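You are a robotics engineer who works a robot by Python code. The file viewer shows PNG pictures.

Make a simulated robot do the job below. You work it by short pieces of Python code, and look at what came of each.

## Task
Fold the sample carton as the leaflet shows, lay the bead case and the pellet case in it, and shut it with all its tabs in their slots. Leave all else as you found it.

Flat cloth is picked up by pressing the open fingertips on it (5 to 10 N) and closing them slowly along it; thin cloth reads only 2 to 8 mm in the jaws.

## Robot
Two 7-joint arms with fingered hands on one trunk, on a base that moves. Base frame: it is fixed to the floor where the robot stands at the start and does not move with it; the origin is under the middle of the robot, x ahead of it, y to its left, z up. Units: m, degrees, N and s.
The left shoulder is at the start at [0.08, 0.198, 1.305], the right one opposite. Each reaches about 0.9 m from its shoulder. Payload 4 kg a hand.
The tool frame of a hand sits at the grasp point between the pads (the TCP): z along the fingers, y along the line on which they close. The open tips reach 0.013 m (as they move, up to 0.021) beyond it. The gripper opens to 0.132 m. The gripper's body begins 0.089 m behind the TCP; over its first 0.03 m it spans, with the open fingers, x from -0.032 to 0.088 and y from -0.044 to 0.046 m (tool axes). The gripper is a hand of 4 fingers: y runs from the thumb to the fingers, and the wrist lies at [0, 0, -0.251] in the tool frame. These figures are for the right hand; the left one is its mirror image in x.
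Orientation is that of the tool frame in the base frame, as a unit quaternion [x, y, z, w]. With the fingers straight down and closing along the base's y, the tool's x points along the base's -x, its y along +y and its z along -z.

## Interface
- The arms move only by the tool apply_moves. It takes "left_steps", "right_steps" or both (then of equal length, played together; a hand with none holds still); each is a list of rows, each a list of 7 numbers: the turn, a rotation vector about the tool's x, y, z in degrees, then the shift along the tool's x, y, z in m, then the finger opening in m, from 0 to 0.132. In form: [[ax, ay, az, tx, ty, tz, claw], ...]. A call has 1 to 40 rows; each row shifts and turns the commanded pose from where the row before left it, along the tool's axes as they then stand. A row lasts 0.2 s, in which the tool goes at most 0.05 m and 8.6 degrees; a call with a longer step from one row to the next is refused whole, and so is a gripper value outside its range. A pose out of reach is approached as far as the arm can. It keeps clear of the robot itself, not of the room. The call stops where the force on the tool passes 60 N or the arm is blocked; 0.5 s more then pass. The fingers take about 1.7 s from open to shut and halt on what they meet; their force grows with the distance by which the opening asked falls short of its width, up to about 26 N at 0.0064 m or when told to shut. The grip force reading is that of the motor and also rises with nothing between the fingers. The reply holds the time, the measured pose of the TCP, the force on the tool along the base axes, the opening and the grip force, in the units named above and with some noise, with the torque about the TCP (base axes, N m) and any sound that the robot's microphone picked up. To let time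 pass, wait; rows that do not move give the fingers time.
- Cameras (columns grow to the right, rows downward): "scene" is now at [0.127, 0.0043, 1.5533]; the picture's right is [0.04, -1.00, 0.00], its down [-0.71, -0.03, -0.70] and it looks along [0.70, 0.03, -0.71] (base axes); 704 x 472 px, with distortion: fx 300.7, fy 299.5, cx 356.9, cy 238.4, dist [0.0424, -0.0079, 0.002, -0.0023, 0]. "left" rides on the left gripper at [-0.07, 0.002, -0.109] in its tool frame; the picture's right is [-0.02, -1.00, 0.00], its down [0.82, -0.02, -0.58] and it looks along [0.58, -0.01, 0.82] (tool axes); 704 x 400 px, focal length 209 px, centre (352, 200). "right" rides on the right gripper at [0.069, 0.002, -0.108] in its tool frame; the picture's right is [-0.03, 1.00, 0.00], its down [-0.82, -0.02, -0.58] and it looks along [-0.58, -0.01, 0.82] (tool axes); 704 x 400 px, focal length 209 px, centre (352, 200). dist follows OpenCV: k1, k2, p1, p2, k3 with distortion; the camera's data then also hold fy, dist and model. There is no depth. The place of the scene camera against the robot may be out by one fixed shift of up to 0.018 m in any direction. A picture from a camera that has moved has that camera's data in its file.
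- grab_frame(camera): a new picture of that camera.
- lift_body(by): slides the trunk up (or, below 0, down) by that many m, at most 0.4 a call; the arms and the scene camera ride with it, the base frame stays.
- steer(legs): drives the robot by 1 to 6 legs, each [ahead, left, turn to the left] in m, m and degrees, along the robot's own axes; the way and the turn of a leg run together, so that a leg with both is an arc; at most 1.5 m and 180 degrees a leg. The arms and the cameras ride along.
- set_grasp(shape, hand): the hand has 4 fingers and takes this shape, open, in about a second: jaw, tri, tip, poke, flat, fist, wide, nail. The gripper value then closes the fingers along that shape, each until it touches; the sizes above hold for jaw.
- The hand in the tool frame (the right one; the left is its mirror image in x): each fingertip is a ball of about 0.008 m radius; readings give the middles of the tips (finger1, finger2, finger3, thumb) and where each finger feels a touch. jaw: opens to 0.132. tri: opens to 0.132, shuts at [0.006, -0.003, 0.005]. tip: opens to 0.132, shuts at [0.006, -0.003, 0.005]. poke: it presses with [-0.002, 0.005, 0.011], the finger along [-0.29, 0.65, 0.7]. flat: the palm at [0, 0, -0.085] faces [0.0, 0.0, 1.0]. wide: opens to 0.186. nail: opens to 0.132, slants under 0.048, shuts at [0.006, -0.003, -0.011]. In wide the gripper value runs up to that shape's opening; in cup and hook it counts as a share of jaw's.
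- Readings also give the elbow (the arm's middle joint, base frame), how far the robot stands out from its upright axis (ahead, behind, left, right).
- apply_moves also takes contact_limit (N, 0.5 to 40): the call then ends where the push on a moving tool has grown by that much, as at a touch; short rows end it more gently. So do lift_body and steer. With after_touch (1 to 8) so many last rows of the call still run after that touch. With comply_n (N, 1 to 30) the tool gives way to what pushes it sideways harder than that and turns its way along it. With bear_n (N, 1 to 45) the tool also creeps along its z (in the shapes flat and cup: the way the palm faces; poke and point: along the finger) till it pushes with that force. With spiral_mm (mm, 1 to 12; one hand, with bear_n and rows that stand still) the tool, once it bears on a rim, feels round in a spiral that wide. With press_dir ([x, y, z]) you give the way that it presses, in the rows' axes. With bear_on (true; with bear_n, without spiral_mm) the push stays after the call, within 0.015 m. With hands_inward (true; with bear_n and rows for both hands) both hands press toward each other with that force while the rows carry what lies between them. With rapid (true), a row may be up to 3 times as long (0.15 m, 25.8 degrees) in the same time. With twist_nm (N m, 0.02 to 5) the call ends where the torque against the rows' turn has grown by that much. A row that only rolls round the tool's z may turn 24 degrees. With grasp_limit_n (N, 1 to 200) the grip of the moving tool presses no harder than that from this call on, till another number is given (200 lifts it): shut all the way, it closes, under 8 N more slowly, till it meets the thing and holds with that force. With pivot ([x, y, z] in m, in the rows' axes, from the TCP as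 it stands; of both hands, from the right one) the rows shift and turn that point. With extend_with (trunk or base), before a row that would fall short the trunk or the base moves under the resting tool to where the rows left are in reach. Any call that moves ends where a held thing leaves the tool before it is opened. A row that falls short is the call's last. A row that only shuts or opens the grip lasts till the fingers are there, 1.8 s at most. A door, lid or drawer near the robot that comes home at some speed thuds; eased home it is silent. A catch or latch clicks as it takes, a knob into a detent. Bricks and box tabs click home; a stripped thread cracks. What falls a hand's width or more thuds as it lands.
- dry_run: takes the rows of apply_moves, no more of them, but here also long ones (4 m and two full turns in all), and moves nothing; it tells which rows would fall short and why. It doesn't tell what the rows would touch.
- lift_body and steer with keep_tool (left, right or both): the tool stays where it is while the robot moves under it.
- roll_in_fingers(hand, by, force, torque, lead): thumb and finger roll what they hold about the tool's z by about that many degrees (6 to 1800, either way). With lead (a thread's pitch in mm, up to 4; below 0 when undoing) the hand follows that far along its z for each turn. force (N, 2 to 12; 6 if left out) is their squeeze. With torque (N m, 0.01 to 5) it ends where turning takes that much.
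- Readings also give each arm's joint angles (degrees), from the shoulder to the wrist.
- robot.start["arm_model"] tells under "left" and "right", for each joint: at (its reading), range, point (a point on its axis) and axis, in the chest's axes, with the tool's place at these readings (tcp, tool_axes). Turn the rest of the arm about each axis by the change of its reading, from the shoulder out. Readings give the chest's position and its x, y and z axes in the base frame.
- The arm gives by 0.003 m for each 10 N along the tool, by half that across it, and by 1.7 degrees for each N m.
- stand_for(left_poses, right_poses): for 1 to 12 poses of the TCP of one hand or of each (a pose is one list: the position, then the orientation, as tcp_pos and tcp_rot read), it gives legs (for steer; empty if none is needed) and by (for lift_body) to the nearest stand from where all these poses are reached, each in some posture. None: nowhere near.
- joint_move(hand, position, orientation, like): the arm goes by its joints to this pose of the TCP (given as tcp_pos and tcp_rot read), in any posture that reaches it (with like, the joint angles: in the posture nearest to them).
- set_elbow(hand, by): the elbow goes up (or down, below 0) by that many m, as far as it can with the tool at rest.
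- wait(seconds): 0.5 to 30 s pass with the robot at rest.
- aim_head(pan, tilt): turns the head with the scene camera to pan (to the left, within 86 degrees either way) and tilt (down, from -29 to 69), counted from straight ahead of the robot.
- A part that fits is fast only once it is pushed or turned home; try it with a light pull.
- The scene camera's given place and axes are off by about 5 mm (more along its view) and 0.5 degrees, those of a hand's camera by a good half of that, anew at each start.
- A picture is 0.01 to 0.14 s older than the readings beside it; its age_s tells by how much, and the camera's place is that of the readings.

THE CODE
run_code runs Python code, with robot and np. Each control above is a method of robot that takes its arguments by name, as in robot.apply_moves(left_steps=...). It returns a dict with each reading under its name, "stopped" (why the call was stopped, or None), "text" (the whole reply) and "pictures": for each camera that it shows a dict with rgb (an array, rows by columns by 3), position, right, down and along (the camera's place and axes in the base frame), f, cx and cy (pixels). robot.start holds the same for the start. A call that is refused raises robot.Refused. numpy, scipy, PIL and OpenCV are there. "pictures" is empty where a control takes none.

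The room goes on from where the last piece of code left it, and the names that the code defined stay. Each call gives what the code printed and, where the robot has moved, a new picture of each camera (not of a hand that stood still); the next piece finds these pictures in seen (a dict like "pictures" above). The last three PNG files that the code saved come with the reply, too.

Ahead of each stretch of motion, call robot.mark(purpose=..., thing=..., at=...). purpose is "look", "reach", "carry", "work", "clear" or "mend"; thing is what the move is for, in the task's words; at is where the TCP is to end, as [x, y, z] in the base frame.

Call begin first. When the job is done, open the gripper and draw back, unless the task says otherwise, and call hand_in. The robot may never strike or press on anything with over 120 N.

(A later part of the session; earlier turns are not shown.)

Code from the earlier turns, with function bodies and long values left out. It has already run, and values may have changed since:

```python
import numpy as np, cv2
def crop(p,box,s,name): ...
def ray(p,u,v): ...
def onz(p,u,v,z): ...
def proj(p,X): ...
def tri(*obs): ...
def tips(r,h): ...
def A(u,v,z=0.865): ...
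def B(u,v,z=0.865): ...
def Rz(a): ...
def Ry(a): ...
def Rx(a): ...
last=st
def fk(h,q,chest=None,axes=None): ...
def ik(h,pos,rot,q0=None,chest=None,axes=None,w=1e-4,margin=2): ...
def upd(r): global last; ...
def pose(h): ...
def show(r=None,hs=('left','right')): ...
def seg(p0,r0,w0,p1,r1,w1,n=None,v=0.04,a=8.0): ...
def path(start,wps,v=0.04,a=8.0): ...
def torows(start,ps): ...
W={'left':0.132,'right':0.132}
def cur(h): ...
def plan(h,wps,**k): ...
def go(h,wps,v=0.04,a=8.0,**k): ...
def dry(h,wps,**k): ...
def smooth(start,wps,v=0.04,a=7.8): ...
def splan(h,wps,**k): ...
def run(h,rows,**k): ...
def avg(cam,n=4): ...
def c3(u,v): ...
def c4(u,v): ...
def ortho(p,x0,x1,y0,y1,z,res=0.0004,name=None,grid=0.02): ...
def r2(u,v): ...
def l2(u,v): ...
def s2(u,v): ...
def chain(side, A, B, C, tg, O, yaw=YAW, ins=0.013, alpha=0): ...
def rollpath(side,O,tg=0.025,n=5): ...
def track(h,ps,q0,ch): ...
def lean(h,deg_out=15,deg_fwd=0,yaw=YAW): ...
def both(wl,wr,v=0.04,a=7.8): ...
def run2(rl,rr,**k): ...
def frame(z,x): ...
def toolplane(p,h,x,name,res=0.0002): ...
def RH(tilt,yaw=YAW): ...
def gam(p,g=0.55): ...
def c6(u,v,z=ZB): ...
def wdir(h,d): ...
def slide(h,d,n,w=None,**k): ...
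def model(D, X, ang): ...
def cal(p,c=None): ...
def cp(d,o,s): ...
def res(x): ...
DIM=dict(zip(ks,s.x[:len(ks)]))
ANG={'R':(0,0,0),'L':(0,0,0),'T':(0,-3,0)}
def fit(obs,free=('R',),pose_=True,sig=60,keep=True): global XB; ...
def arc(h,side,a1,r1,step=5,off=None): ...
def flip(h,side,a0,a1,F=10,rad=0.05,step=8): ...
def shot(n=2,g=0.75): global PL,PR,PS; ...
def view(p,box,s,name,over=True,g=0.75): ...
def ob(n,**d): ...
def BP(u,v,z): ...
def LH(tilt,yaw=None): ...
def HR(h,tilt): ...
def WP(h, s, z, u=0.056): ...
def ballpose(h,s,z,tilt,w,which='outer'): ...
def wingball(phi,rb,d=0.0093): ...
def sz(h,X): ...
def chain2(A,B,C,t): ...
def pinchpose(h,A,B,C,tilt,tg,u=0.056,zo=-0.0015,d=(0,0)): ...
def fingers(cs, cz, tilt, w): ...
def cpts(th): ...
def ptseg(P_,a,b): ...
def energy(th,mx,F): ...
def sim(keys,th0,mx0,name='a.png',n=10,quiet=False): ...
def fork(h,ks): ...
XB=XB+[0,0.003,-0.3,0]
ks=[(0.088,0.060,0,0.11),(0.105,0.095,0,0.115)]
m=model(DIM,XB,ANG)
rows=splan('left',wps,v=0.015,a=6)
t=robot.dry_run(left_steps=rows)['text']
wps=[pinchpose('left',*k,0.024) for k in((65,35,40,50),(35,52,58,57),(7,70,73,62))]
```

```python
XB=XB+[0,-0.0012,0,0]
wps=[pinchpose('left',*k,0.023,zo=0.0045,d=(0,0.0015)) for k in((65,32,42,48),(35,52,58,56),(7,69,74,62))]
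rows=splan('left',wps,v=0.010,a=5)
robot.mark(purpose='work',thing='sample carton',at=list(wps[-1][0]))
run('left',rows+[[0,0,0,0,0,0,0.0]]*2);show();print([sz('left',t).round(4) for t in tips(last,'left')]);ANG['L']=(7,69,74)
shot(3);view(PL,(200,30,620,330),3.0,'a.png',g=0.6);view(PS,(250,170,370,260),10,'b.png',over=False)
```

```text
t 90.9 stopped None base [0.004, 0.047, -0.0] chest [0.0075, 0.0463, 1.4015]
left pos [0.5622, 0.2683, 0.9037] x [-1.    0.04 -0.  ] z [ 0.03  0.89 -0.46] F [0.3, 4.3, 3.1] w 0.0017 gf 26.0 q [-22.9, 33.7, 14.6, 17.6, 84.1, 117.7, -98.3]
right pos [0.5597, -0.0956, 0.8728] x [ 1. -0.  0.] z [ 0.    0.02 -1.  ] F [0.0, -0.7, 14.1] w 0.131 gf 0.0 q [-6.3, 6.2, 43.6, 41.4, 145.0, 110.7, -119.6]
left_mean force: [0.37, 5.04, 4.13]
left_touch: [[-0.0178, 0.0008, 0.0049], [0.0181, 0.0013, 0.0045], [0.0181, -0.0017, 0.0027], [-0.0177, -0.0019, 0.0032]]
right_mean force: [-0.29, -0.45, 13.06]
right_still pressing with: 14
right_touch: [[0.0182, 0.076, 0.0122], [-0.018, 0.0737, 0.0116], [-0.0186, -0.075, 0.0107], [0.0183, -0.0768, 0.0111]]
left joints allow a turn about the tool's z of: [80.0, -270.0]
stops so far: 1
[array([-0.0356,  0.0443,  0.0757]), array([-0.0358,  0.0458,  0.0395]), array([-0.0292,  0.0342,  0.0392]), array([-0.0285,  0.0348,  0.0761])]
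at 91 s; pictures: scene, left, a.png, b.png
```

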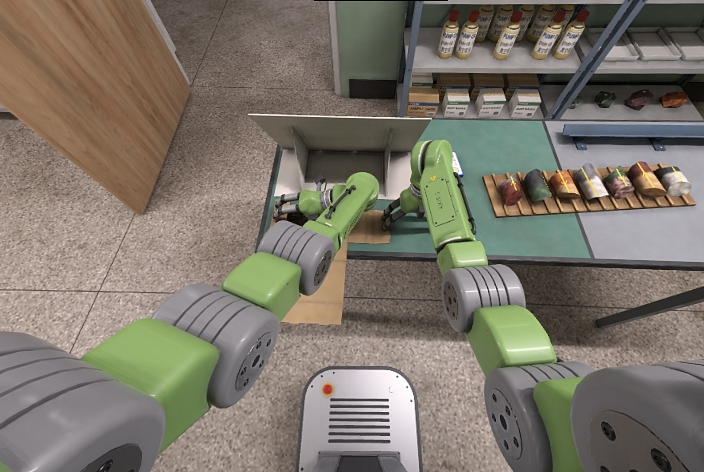

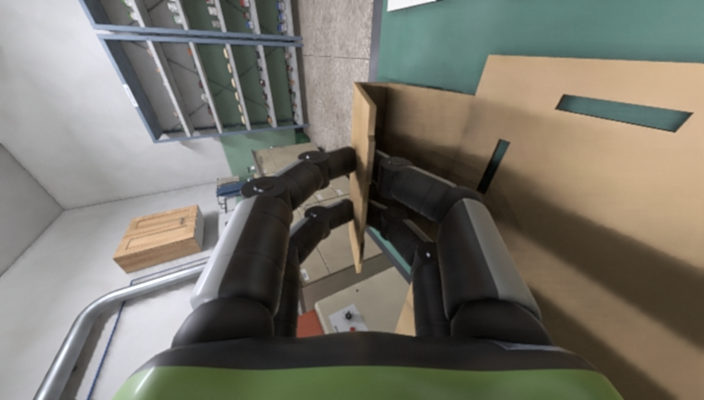

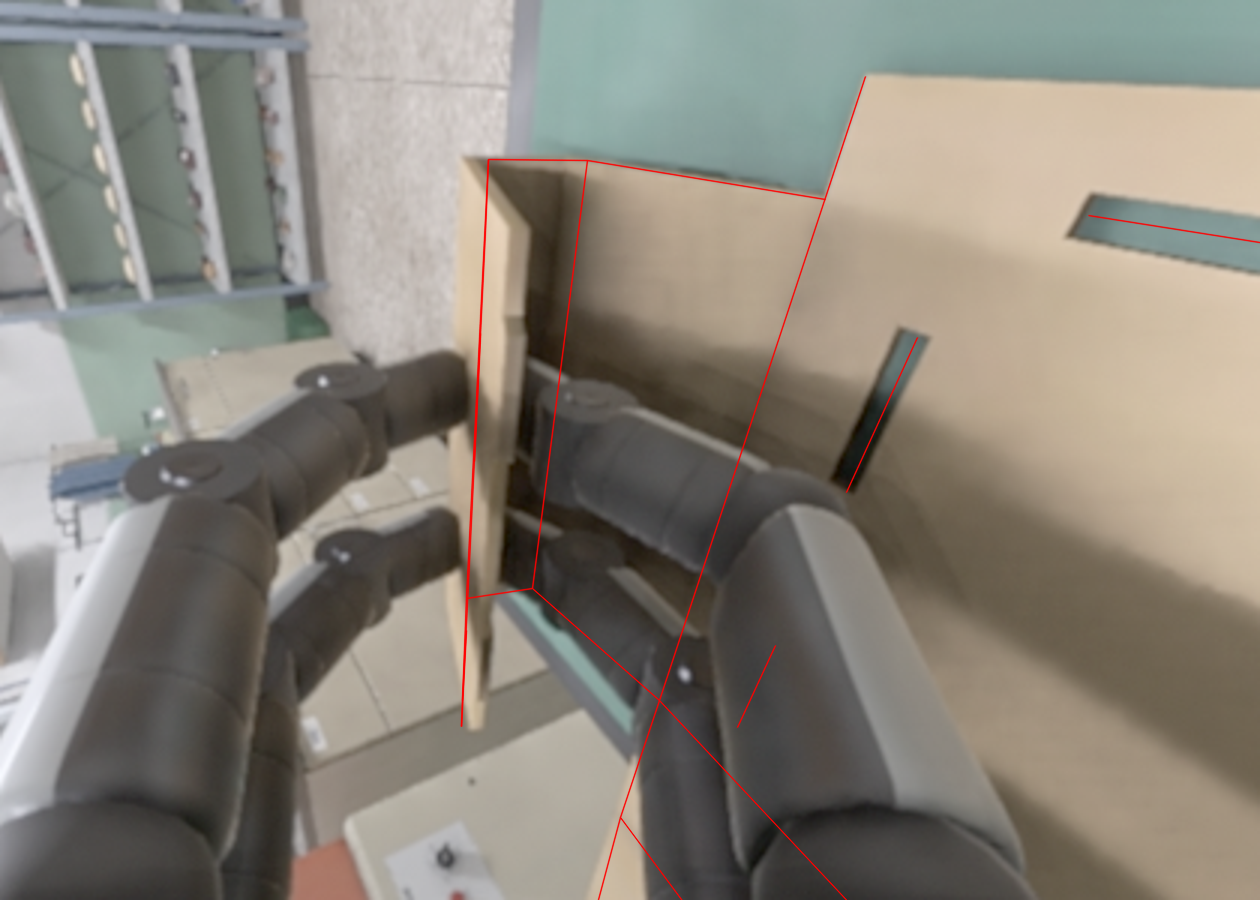

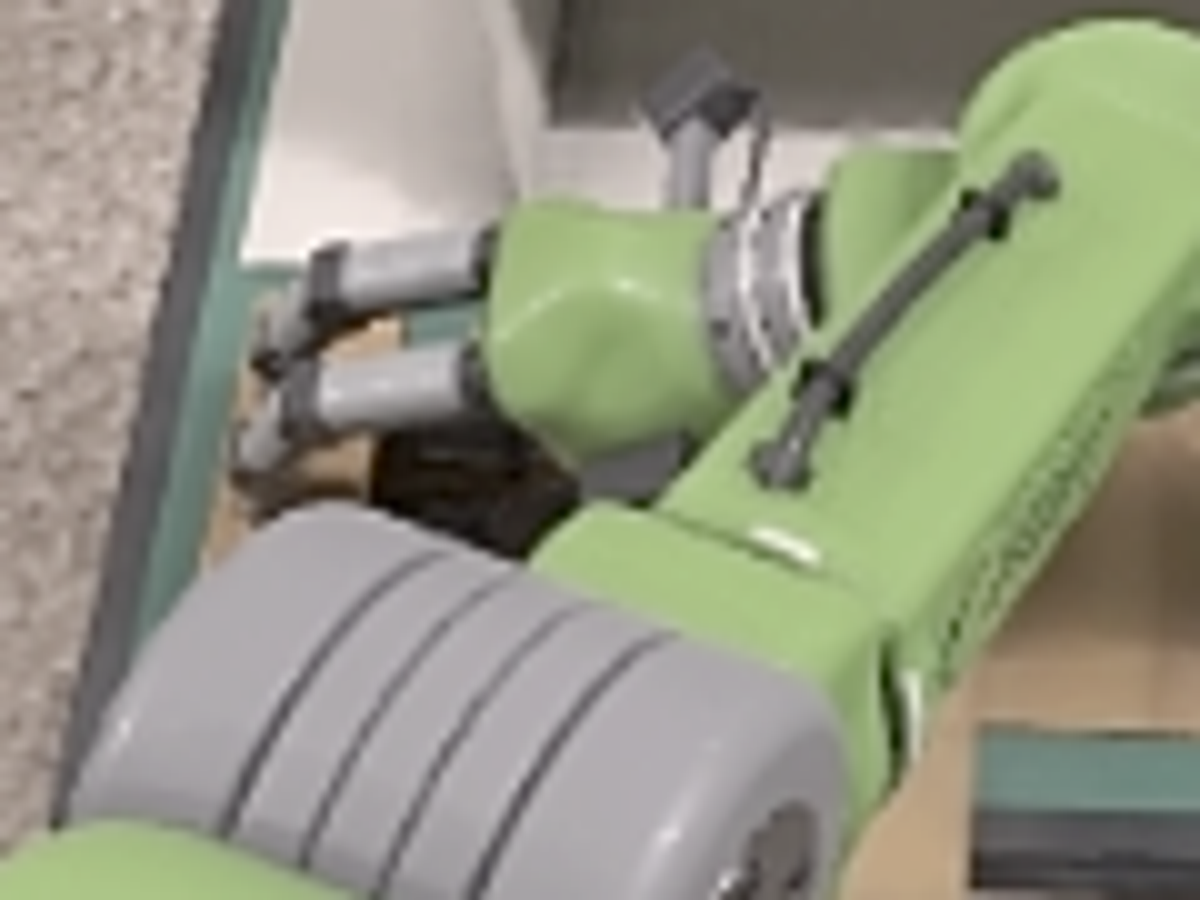

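```python
wps=[ballpose('left',-0.018,0.056,55,0.025,'mid'),ballpose('left',0.010,0.072,40,0.045,'mid'),ballpose('left',0.082,0.075,14,0.085,'inner'),ballpose('left',0.080,0.104,0,0.075,'inner'),ballpose('left',0.048,0.104,-4,0.04,'inner')]
rows=splan('left',wps,v=0.016,a=7);t=robot.dry_run(left_steps=rows)['text'];print(len(rows),t.split('\n')[0])
robot.mark(purpose='work',thing='sample carton',at=list(wps[-1][0]))
run('left',[[0,0,0,0,0,0,0.012]]+rows+[[0,0,0,0,0,0,0.04]]*2);show();print([sz('left',t).round(4) for t in tips(last,'left')]);ANG['L']=(88,39,39)
shot(3);view(PL,(200,30,620,330),3.0,'a.png',g=0.8);view(PS,(250,170,370,260),10,'b.png',over=False)
```

```text
11 every row is in reach
t 95.6 stopped None base [0.004, 0.0471, -0.0] chest [0.0076, 0.046, 1.4015]
left pos [0.5564, 0.2195, 0.9674] x [-1.    0.04 -0.  ] z [-0.   -0.08 -1.  ] F [0.6, 0.1, 0.3] w 0.0336 gf 0.0 q [-0.4, 1.1, 57.4, 45.9, 136.7, 131.5, -138.7]
right pos [0.5598, -0.0958, 0.8728] x [ 1. -0.  0.] z [ 0.    0.02 -1.  ] F [-0.3, -0.8, 14.2] w 0.1309 gf 0.1 q [-6.3, 6.1, 43.6, 41.4, 145.0, 110.7, -119.6]
left_mean force: [-0.08, 0.06, -0.11]
right_mean force: [-0.86, -0.87, 13.35]
right_still pressing with: 14
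right_touch: [[0.018, 0.0744, 0.0113], [-0.0184, 0.0743, 0.0121], [-0.0194, -0.0763, 0.0111], [0.0172, -0.0737, 0.0109]]
left joints allow a turn about the tool's z of: [40.0, -330.0]
stops so far: 1
[array([0.0017, 0.1011, 0.072 ]), array([0.0004, 0.101 , 0.0362]), array([0.0388, 0.1046, 0.0362]), array([0.0421, 0.1046, 0.0717])]
at 96 s; pictures: scene, left, a.png, b.png
```

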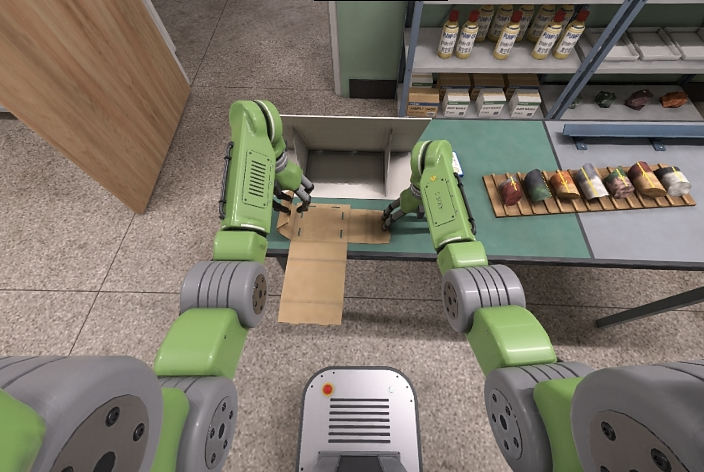

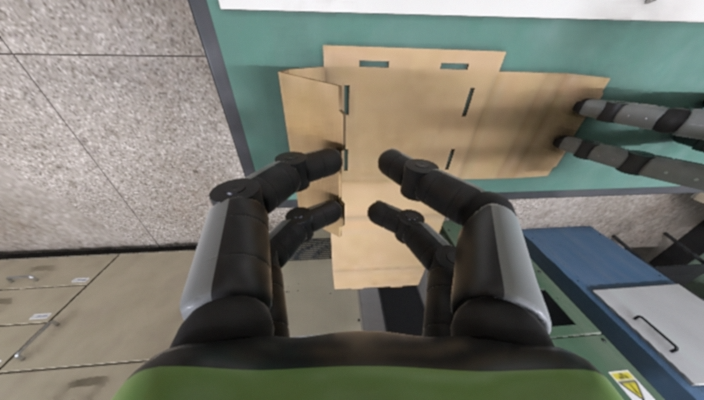

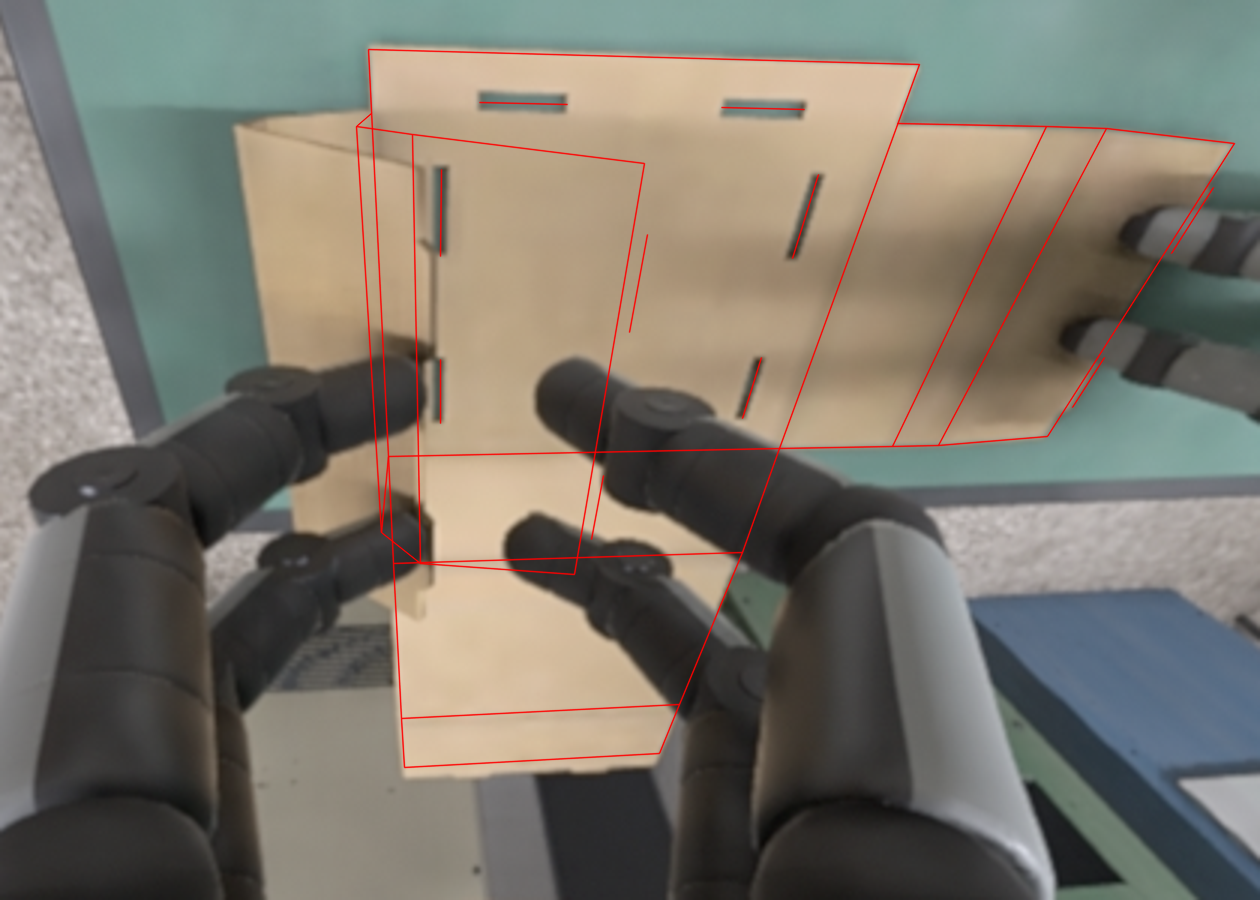

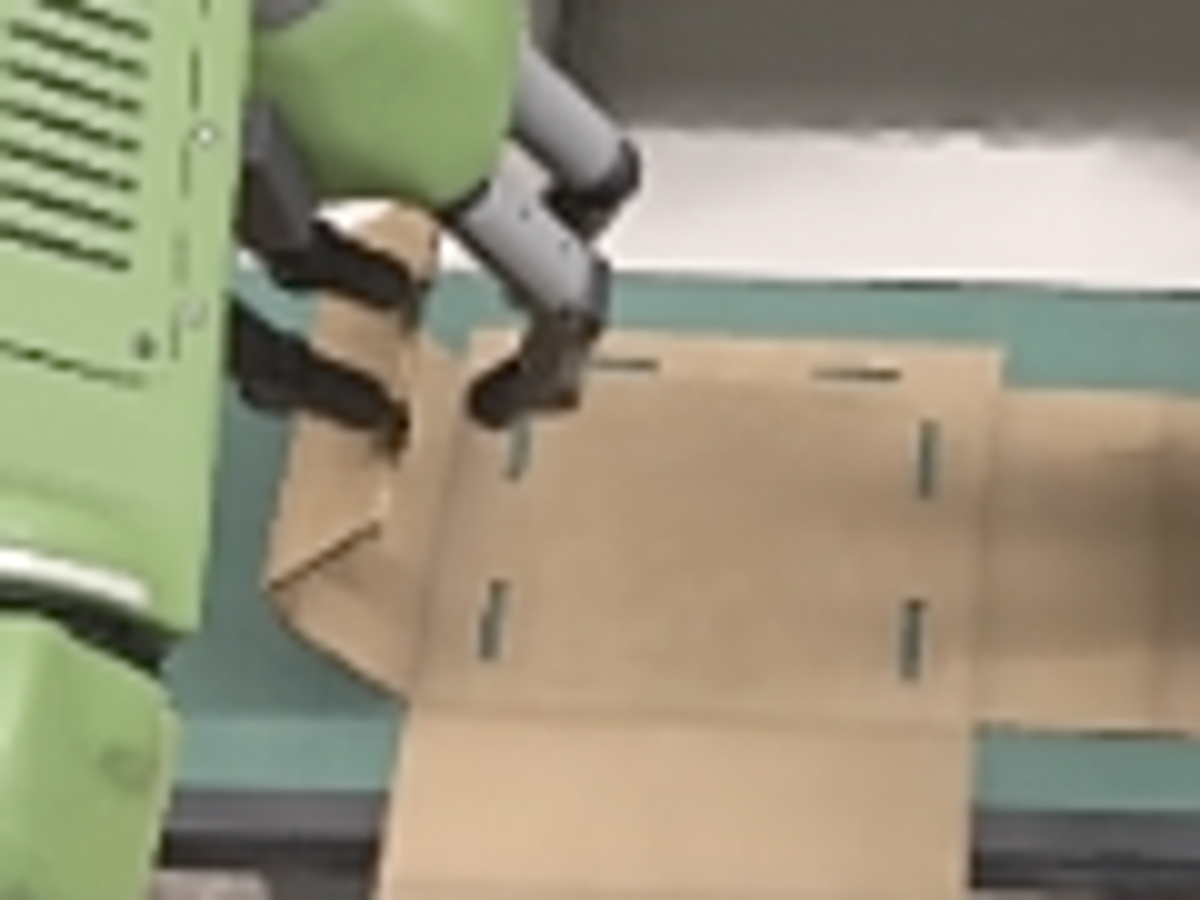

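```python
ANG['L']=(55,35,45)
fit([ob('a',bFL=(369,46),bFR=(917,64),LAf=(371,111),LCf=(243,129),LDf=(425,166),LDn=(426,614),RS3=(818,175),RS2=(792,258),LS3=(441,166),LS2=(440,256),LS1=(438,358),LS0=(438,422)),
     ob('b',LDn=(380,527),LCn=(272,590),LBn=(300,632),bNL=(410,700),bNR=(977,732),bFR=(1003,347),bFL=(473,328),LS0=(486,662))],free=('L',))
m=model(DIM,XB,ANG);print([sz('left',m[k]).round(4) for k in('LBn','LCn','LDn')])
view(PL,(250,40,420,260),5,'a.png',g=0.9)
```

```text
pose [ 0.4976  0.0835 -2.2473  0.8622] {'L': array([58.5, 36.4, 45.6])} rms 0.45
[array([-0.0254,  0.0422, -0.    ]), array([-0.0236,  0.0624,  0.    ]), array([0.0122, 0.0918, 0.0033])]
at 96 s; pictures: a.png
```

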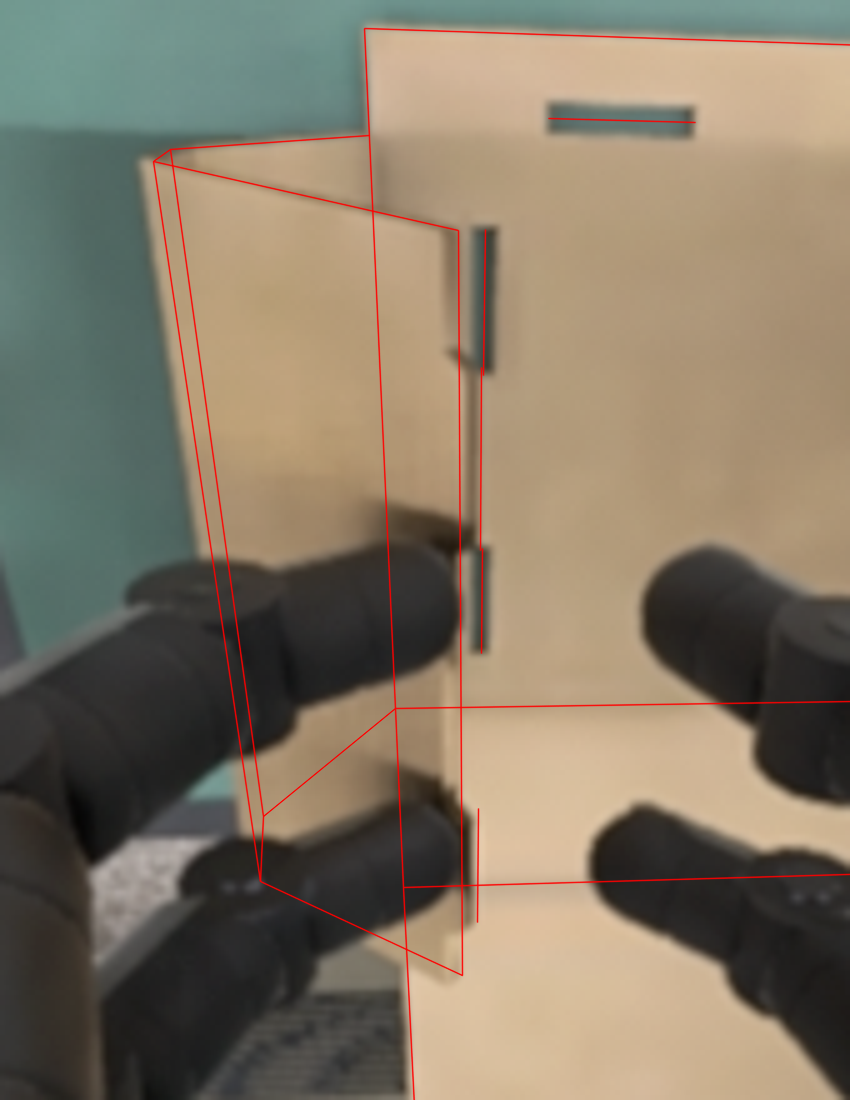

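```python
def energy(th,mx,F):
    E=0
    for x,(r,m,M) in zip(th,CR):
        k=M/(m-r);e=min(x,m)-r;E+=0.5*k*e*e
        if x>m: E+=M*(x-m)+0.5*0.1*k*(x-m)**2
    E*=np.pi/180;C_=cpts(th)
    for f in F:
        for (a,b),rad in zip(zip(f,f[1:]),(0.008,0.009,0.01)):
            for c,d in zip(C_,C_[1:]):
                dist=min(ptseg(np.array([a,b]),c,d).min(),ptseg(np.array([c,d]),a,b).min());E+=2500*max(rad+0.0015-dist,0)**2
    if abs(C_[3][0]-0.02)>0.0012: E+=2500*max(0.0015-C_[3][1],0)**2
    return E
K=[(-0.008,0.093,-10,0.033),(0.008,0.084,-10,0.033),(0.021,0.072,-12,0.033),(0.025,0.058,-13,0.033),(0.026,0.044,-9,0.033),(0.029,0.032,2,0.033),(0.032,0.022,15,0.033),(0.033,0.016,26,0.033),(0.0295,0.013,36,0.033)]
for CR in([(58,170,0.06),(36,72,0.12),(46,83,0.12)],[(58,100,0.09),(36,72,0.09),(46,83,0.09)]):
    sim(K,(58.5,36.4,45.6),(0,0,0));print()
```

```text
[ -0.008   0.093 -10.      0.033] [58. 36. 46.] tip [0.0134 0.0932] t 0.033 outer [-0.056  0.084]
[  0.008   0.084 -10.      0.033] [70. 38. 47.] tip [0.0345 0.0859] t 0.025 outer [-0.04   0.075]
[  0.021   0.072 -12.      0.033] [94. 41. 47.] tip [0.067 0.061] t 0.003 outer [-0.027  0.062]
[  0.025   0.058 -13.      0.033] [114.  38.  46.] tip [0.0845 0.0389] t -0.013 outer [-0.023  0.047]
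[ 0.026  0.044 -9.     0.033] [131.  36.  46.] tip [0.0931 0.0143] t -0.023 outer [-0.022  0.036]
[0.029 0.032 2.    0.033] [144.  30.  42.] tip [0.0997 0.0014] t -0.026 outer [-0.02   0.034]
[ 0.032  0.022 15.     0.033] [158.  14.  31.] tip [0.1107 0.0013] t -0.031 outer [-0.015  0.035]
[ 0.033  0.016 26.     0.033] [167.   5.  23.] tip [0.1152 0.0012] t -0.034 outer [-0.011  0.037]
[ 0.03   0.013 36.     0.033] [170.   1.  21.] tip [0.1163 0.0012] t -0.038 outer [-0.01   0.042]

[ -0.008   0.093 -10.      0.033] [58. 36. 46.] tip [0.0134 0.0932] t 0.033 outer [-0.056  0.084]
[  0.008   0.084 -10.      0.033] [64. 42. 50.] tip [0.0297 0.0833] t 0.03 outer [-0.04   0.075]
[  0.021   0.072 -12.      0.033] [69. 53. 58.] tip [0.0422 0.0628] t 0.028 outer [-0.027  0.062]
[  0.025   0.058 -13.      0.033] [74. 65. 68.] tip [0.0457 0.0369] t 0.021 outer [-0.023  0.047]
[ 0.026  0.044 -9.     0.033] [71. 76. 79.] tip [0.0354 0.0216] t 0.027 outer [-0.022  0.036]
[0.029 0.032 2.    0.033] [73. 84. 81.] tip [0.0306 0.0126] t 0.032 outer [-0.02   0.034]
[ 0.032  0.022 15.     0.033] [80. 88. 82.] tip [0.0284 0.0057] t 0.035 outer [-0.015  0.035]
[ 0.033  0.016 26.     0.033] [87. 89. 84.] tip [0.0265 0.0015] t 0.036 outer [-0.011  0.037]
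[ 0.03   0.013 36.     0.033] [ 90.  78. 101.] tip [0.0208 0.0036] t 0.04 outer [-0.01   0.042]
at 96 s; pictures: a.png
```

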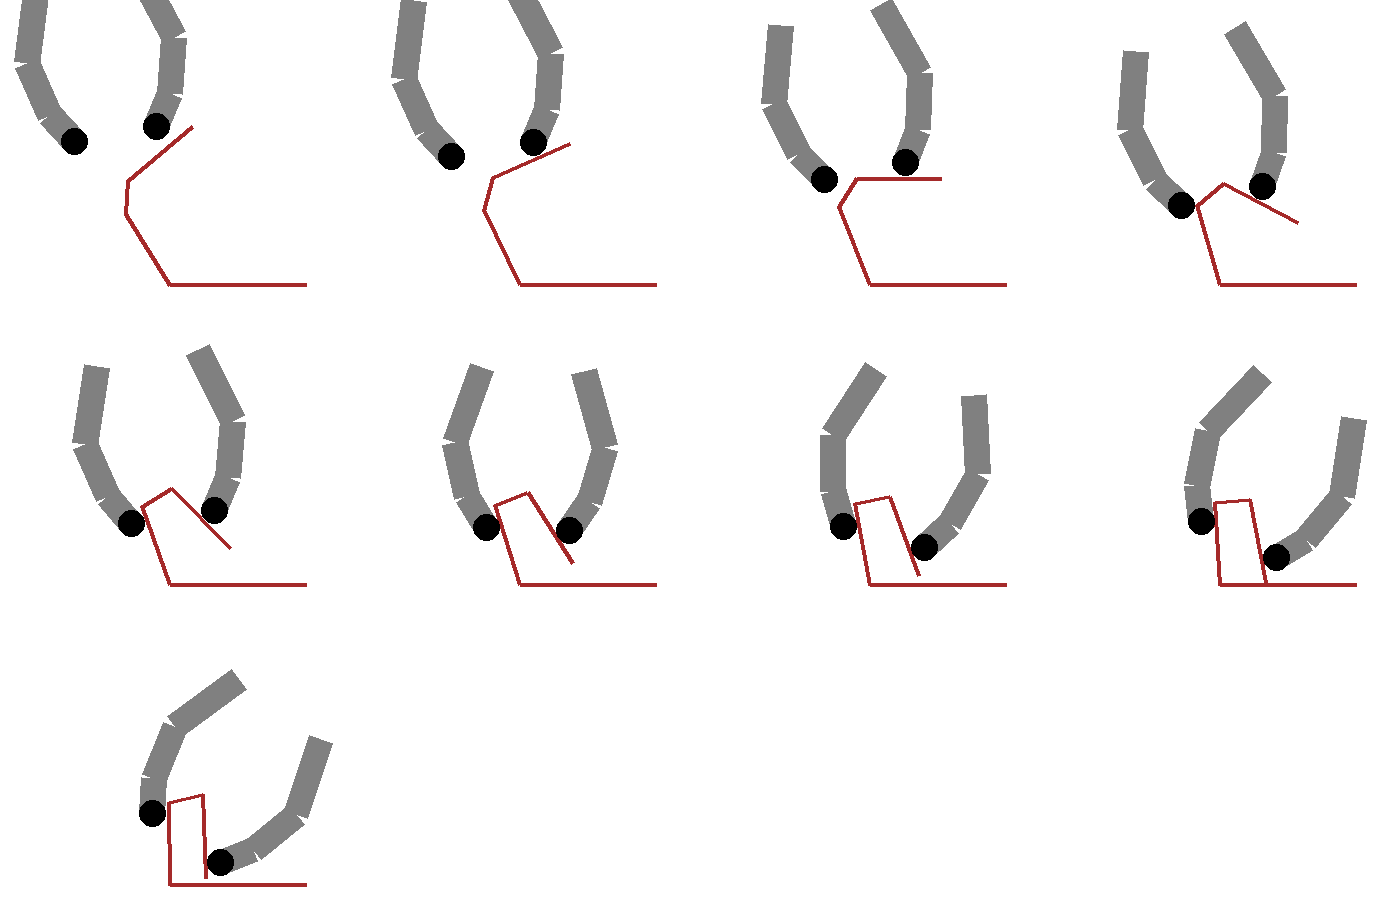

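```python
import inspect, time
show()
print(DIM, XB, ANG)
```

```text
t 95.6 stopped None base [0.004, 0.0471, -0.0] chest [0.0076, 0.046, 1.4015]
left pos [0.5564, 0.2195, 0.9674] x [-1.    0.04 -0.  ] z [-0.   -0.08 -1.  ] F [0.6, 0.1, 0.3] w 0.0336 gf 0.0 q [-0.4, 1.1, 57.4, 45.9, 136.7, 131.5, -138.7]
right pos [0.5598, -0.0958, 0.8728] x [ 1. -0.  0.] z [ 0.    0.02 -1.  ] F [-0.3, -0.8, 14.2] w 0.1309 gf 0.1 q [-6.3, 6.1, 43.6, 41.4, 145.0, 110.7, -119.6]
left_mean force: [-0.08, 0.06, -0.11]
right_mean force: [-0.86, -0.87, 13.35]
right_still pressing with: 14
right_touch: [[0.018, 0.0744, 0.0113], [-0.0184, 0.0743, 0.0121], [-0.0194, -0.0763, 0.0111], [0.0172, -0.0737, 0.0109]]
left joints allow a turn about the tool's z of: [40.0, -330.0]
stops so far: 1
{'Wd': np.float64(0.1582013074441441), 'Dp': np.float64(0.12723314679041017), 'Ww': np.float64(0.11261531268144265), 'tap': np.float64(0.0033239769371108652), 'LA': np.float64(0.04867342702381652), 'LB': np.float64(0.02023105903535076), 'LC': np.float64(0.04638483145160227), 'tab': np.float64(0.00303550453525397), 't0': np.float64(0.01651345015154537), 't1': np.float64(0.03780094747425357), 't2': np.float64(0.07577477340291097), 't3': np.float64(0.09647324207778572), 'sv': np.float64(0.01990882021816023), 's0': np.float64(0.014046470691415435), 's1': np.float64(0.03901061871412839), 's2': np.float64(0.07383740495813468), 's3': np.float64(0.09879563009480977), 'fu': np.float64(0.11568507596818274), 'f0': np.float64(0.03063605003451929), 'f1': np.float64(0.05604793355001121)} [ 0.4976  0.0835 -2.2473  0.8622] {'R': (0, 0, 0), 'L': (np.float64(58.54896004225185), np.float64(36.43967513917028), np.float64(45.587721462689785)), 'T': (0, -3, 0)}
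at 96 s; pictures: none, as the robot has not moved
```

```python
print(CR)
shot(3)
view(PS,(150,100,550,400),3,'a.png')
view(PL,(0,0,704,400),2,'b.png')
view(PR,(0,0,704,400),2,'c.png')
```

```text
[(58, 100, 0.09), (36, 72, 0.09), (46, 83, 0.09)]
at 96 s; pictures: a.png, b.png, c.png
```

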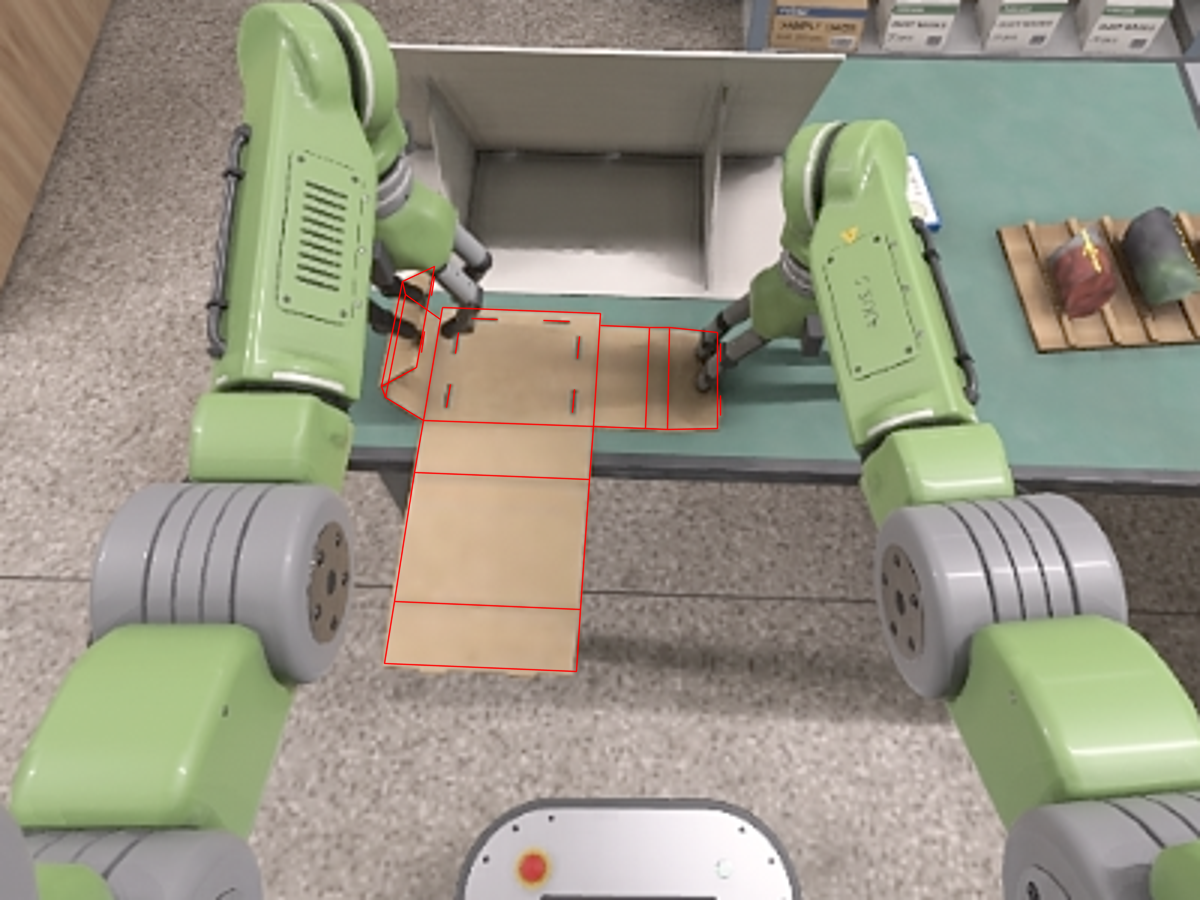

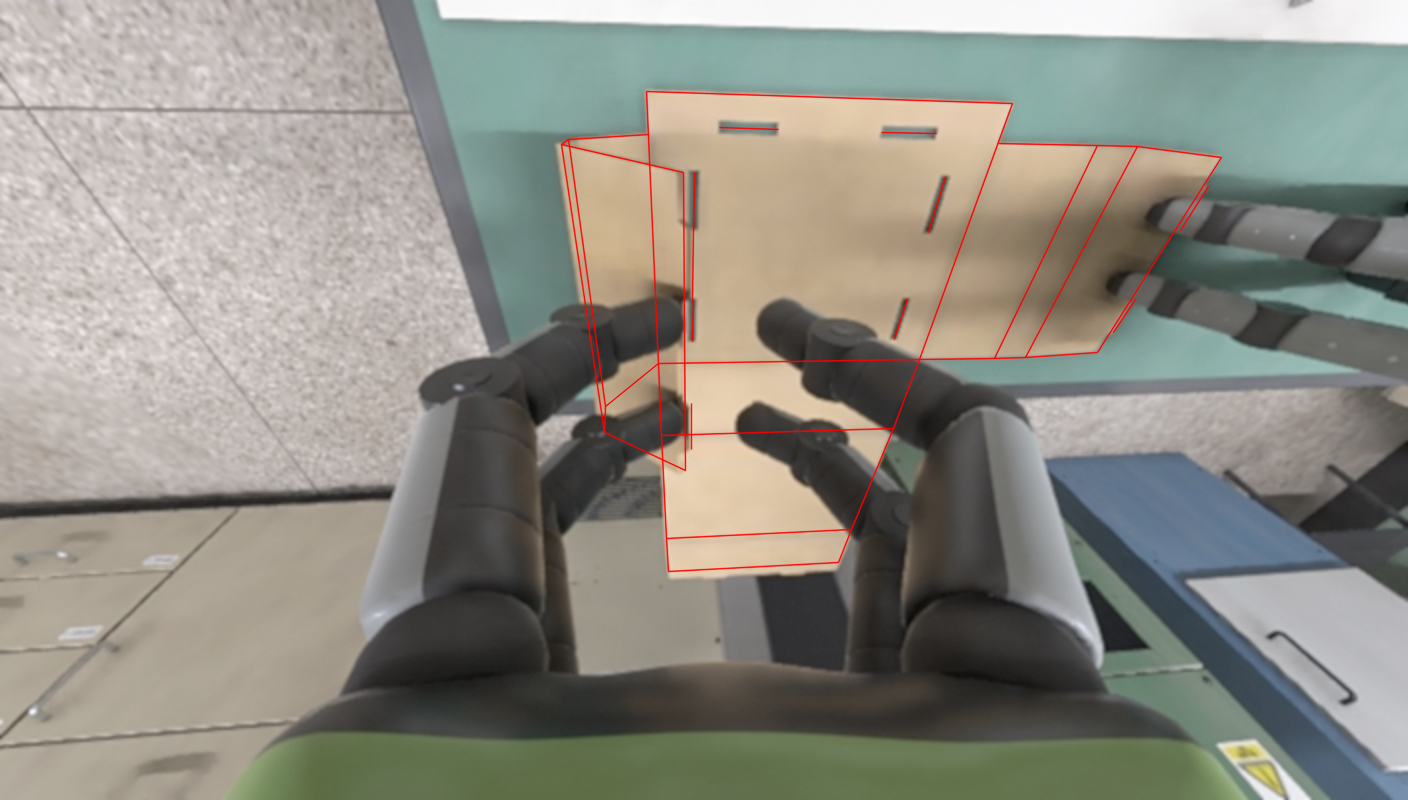

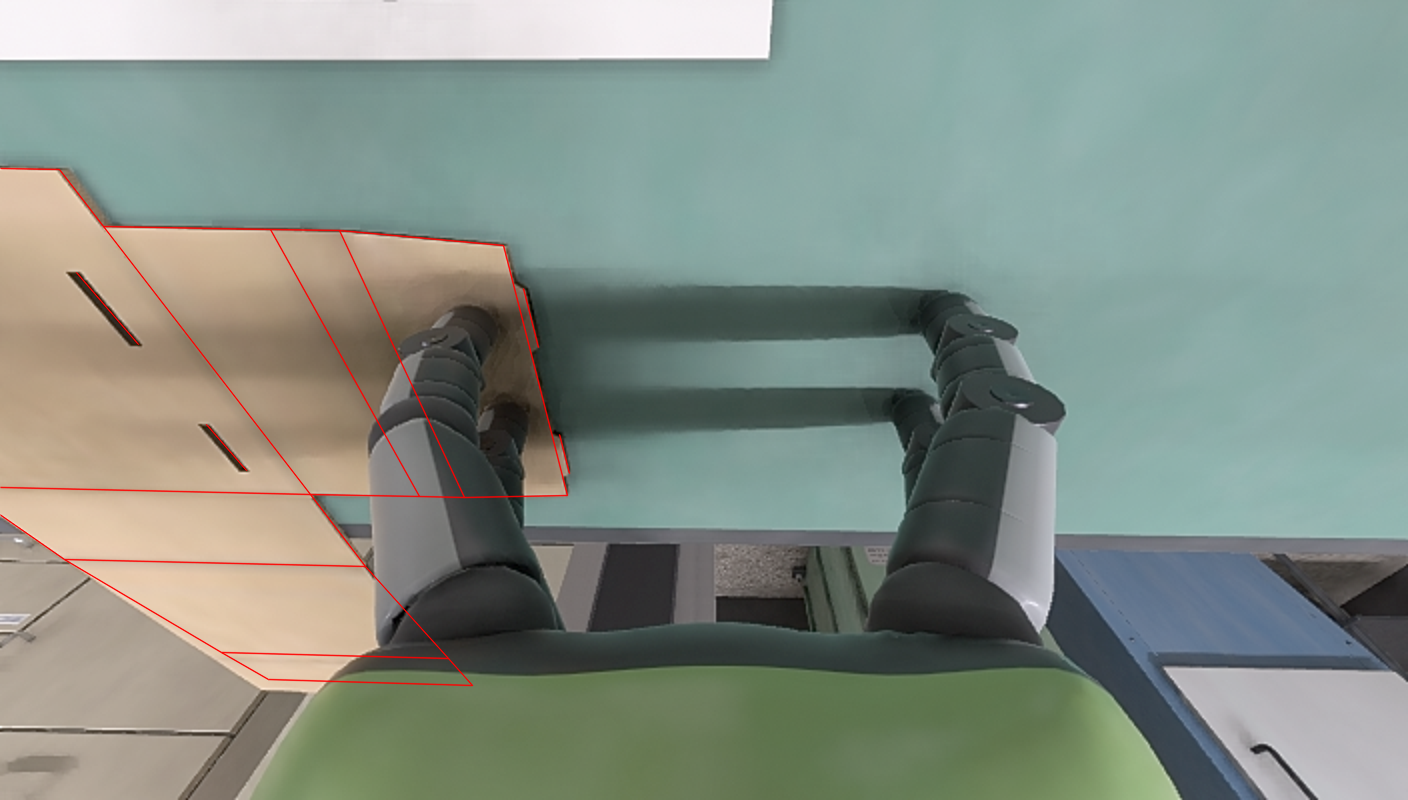

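```python
LL=np.array([0.0487,0.0202,0.0494])
def fsph(s,z,tilt,w):
    t=np.radians(tilt);hw=w/2+0.008;F=fingers(s-hw*np.cos(t),z+hw*np.sin(t),tilt,w);P=[]
    for f in F: P+=[f[0],(f[0]+f[1])/2,f[1],f[1]*2/3+f[2]/3,f[1]/3+f[2]*2/3,f[2],(f[2]+f[3])/2]
    return np.array(P)
FRAD=np.tile([0.008,0.008,0.009,0.009,0.009,0.01,0.01],2)+0.0015
def dsim(keys,CRs,mu,th0=None,per=500,LL=LL,slot=0.02,sph=fsph,rad=FRAD):
    CRs=np.array(CRs,float);N=len(CRs);r0=np.radians(CRs[...,0]);mx=np.radians(CRs[...,1]);M=CRs[...,2];kk=M/(mx-r0)
    th=r0.copy() if th0 is None else np.tile(np.radians(th0),(N,1));v=np.zeros((N,3));mu=np.array(mu,float)*np.ones(N)
    ft=np.zeros((N,len(rad),3));ff=np.zeros((N,3));K=2500.;out=[];Pp=sph(*keys[0]);Cp=None
    for k0,k1 in zip([keys[0]]+keys[:-1],keys):
        for s in np.linspace(0,1,per+1)[1:]:
            P=sph(*(np.array(k0)*(1-s)+np.array(k1)*s));dP=P-Pp;Pp=P
            a=np.cumsum(th,1);D=np.stack([-np.cos(a),np.sin(a)],-1);C=np.concatenate([np.zeros((N,1,2)),np.cumsum(D*LL[:,None],1)],1)
            dC=np.zeros_like(C) if Cp is None else C-Cp;Cp=C
            rel=P[None,:,None]-C[:,None,:3];t=np.clip((rel*D[:,None]).sum(-1),0,LL);Q=C[:,None,:3]+t[...,None]*D[:,None]
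            d=Q-P[None,:,None];L=np.linalg.norm(d,axis=-1)+1e-9;n=d/L[...,None];fn=K*np.maximum(rad[None,:,None]-L,0)
            tg=np.stack([-n[...,1],n[...,0]],-1);f_=(t/LL)[...,None];dQ=dC[:,None,:3]*(1-f_)+dC[:,None,1:]*f_
            ft=np.clip(ft+K*((dP[None,:,None]-dQ)*tg).sum(-1),-mu[:,None,None]*fn,mu[:,None,None]*fn)
            Fc=fn[...,None]*n+ft[...,None]*tg
            gn=K*np.maximum(0.0015-C[:,1:,1],0);ins=(np.abs(C[:,3,0]-slot)<0.0015);gn[:,2]=np.where(ins,K*np.maximum(-0.0015-C[:,3,1],0),gn[:,2])
            ff=np.clip(ff-K*dC[:,1:,0],-0.4*gn,0.4*gn);G=np.stack([ff,gn],-1)
            Fs=Fc.sum(1)+G;Ms=(Q[...,1]*Fc[...,0]-Q[...,0]*Fc[...,1]).sum(1)+C[:,1:,1]*G[...,0]-C[:,1:,0]*G[...,1]
            Fs=np.cumsum(Fs[:,::-1],1)[:,::-1];Ms=np.cumsum(Ms[:,::-1],1)[:,::-1]
            tau=Ms-(C[:,:3,1]*Fs[...,0]-C[:,:3,0]*Fs[...,1])
            tau-=kk*(np.minimum(th,mx)-r0)+0.3*kk*np.maximum(th-mx,0)
            v=v*0.92+tau/np.array([90,60,30.]);th=th+v
        i=len(rad)//2;tt=((P[i]-C[:,2])*D[:,2]).sum(-1)
        out.append((np.degrees(th),C[:,3].copy(),tt,Fc[:,i:].sum((1,2)),Fc[:,:i].sum((1,2))))
    return out
def rep(keys,o):
    for k,(th,tip,tt,Fi,Fo) in zip(keys,o):
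        print(np.round(k,3).tolist(),' | '.join('%3.0f %3.0f %3.0f t%3.0f tip%3.0f,%3.0f F%2.0f/%1.0f'%(*th[j],tt[j]*1e3,*(tip[j]*1e3),np.linalg.norm(Fi[j]),np.linalg.norm(Fo[j])) for j in range(len(th))))
VARS=[[(58,170,0.06),(36,72,0.12),(46,83,0.12)],[(58,140,0.09),(36,72,0.1),(46,83,0.1)],[(58,100,0.09),(36,72,0.09),(46,83,0.09)]]
w=0.033
K1=[(-0.001,0.099,-10,w),(0.008,0.088,-10,w),(0.022,0.076,-10,w),(0.033,0.062,-10,w),(0.040,0.047,-7,w),(0.042,0.033,0,w),(0.040,0.022,12,w),(0.035,0.014,24,w),(0.0295,0.012,34,w)]
t0=time.time();rep(K1,dsim(K1,VARS,0.4));print(time.time()-t0)
rep(K1,dsim(K1,VARS,0.2))
```

```text
[-0.001, 0.099, -10.0, 0.033]  58  36  46 t 42 tip 13, 93 F 0/0 |  58  36  46 t 42 tip 13, 93 F 0/0 |  58  36  46 t 42 tip 13, 93 F 0/0
[0.008, 0.088, -10.0, 0.033]  64  39  48 t 34 tip 26, 87 F 0/0 |  62  40  49 t 35 tip 25, 87 F 0/0 |  61  41  50 t 37 tip 24, 86 F 0/0
[0.022, 0.076, -10.0, 0.033]  73  46  55 t 27 tip 45, 69 F 1/0 |  69  48  56 t 31 tip 41, 69 F 1/0 |  67  49  57 t 33 tip 39, 69 F 1/0
[0.033, 0.062, -10.0, 0.033]  82  56  61 t 23 tip 55, 45 F 2/0 |  80  56  64 t 26 tip 52, 46 F 2/6 |  76  59  61 t 29 tip 50, 48 F 1/13
[0.04, 0.047, -7.0, 0.033]  92  68  67 t 20 tip 55, 20 F 3/0 |  91  68  67 t 20 tip 54, 20 F 3/0 |  91  69  65 t 20 tip 54, 20 F 3/1
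[0.042, 0.033, 0.0, 0.033]  95  79  70 t 23 tip 46,  6 F 4/0 |  94  78  71 t 25 tip 46,  7 F 3/1 |  93  78  71 t 26 tip 45,  8 F 3/2
[0.04, 0.022, 12.0, 0.033]  93  85  75 t 32 tip 37,  2 F 3/0 |  92  85  75 t 32 tip 37,  3 F 3/1 |  92  84  75 t 33 tip 37,  3 F 2/2
[0.035, 0.014, 24.0, 0.033]  89  89  81 t 38 tip 29,  1 F 4/1 |  89  89  81 t 38 tip 29,  1 F 3/1 |  88  89  80 t 38 tip 29,  1 F 3/2
[0.03, 0.012, 34.0, 0.033]  88  87  90 t 39 tip 22,  1 F 4/1 |  88  87  90 t 39 tip 22,  1 F 4/1 |  88  87  91 t 39 tip 22,  1 F 3/2
3.076669692993164
[-0.001, 0.099, -10.0, 0.033]  58  36  46 t 42 tip 13, 93 F 0/0 |  58  36  46 t 42 tip 13, 93 F 0/0 |  58  36  46 t 42 tip 13, 93 F 0/0
[0.008, 0.088, -10.0, 0.033]  65  38  48 t 33 tip 27, 88 F 0/0 |  63  39  49 t 34 tip 26, 87 F 0/0 |  62  40  50 t 36 tip 24, 86 F 0/0
[0.022, 0.076, -10.0, 0.033]  79  44  52 t 21 tip 51, 70 F 1/0 |  72  47  55 t 28 tip 44, 69 F 1/0 |  68  49  56 t 32 tip 40, 69 F 1/0
[0.033, 0.062, -10.0, 0.033]  88  56  59 t 16 tip 60, 41 F 3/0 |  81  57  61 t 24 tip 54, 45 F 2/1 |  81  56  63 t 25 tip 53, 45 F 2/2
[0.04, 0.047, -7.0, 0.033]  91  68  67 t 21 tip 54, 21 F 3/0 |  91  68  67 t 21 tip 54, 21 F 3/1 |  90  68  67 t 21 tip 54, 21 F 3/1
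[0.042, 0.033, 0.0, 0.033]  94  75  74 t 26 tip 45,  8 F 4/1 |  93  75  74 t 26 tip 45,  8 F 3/1 |  93  75  74 t 27 tip 45,  9 F 3/2
[0.04, 0.022, 12.0, 0.033]  92  82  78 t 33 tip 37,  4 F 3/1 |  92  82  78 t 33 tip 37,  4 F 3/1 |  91  82  79 t 34 tip 37,  4 F 2/2
[0.035, 0.014, 24.0, 0.033]  89  88  82 t 38 tip 29,  1 F 3/1 |  89  88  82 t 38 tip 29,  1 F 3/1 |  88  88  82 t 39 tip 29,  2 F 2/2
[0.03, 0.012, 34.0, 0.033]  88  86  91 t 39 tip 22,  1 F 4/1 |  88  86  92 t 39 tip 22,  1 F 3/1 |  88  86  92 t 39 tip 22,  1 F 3/2
at 96 s; pictures: none, as the robot has not moved
```

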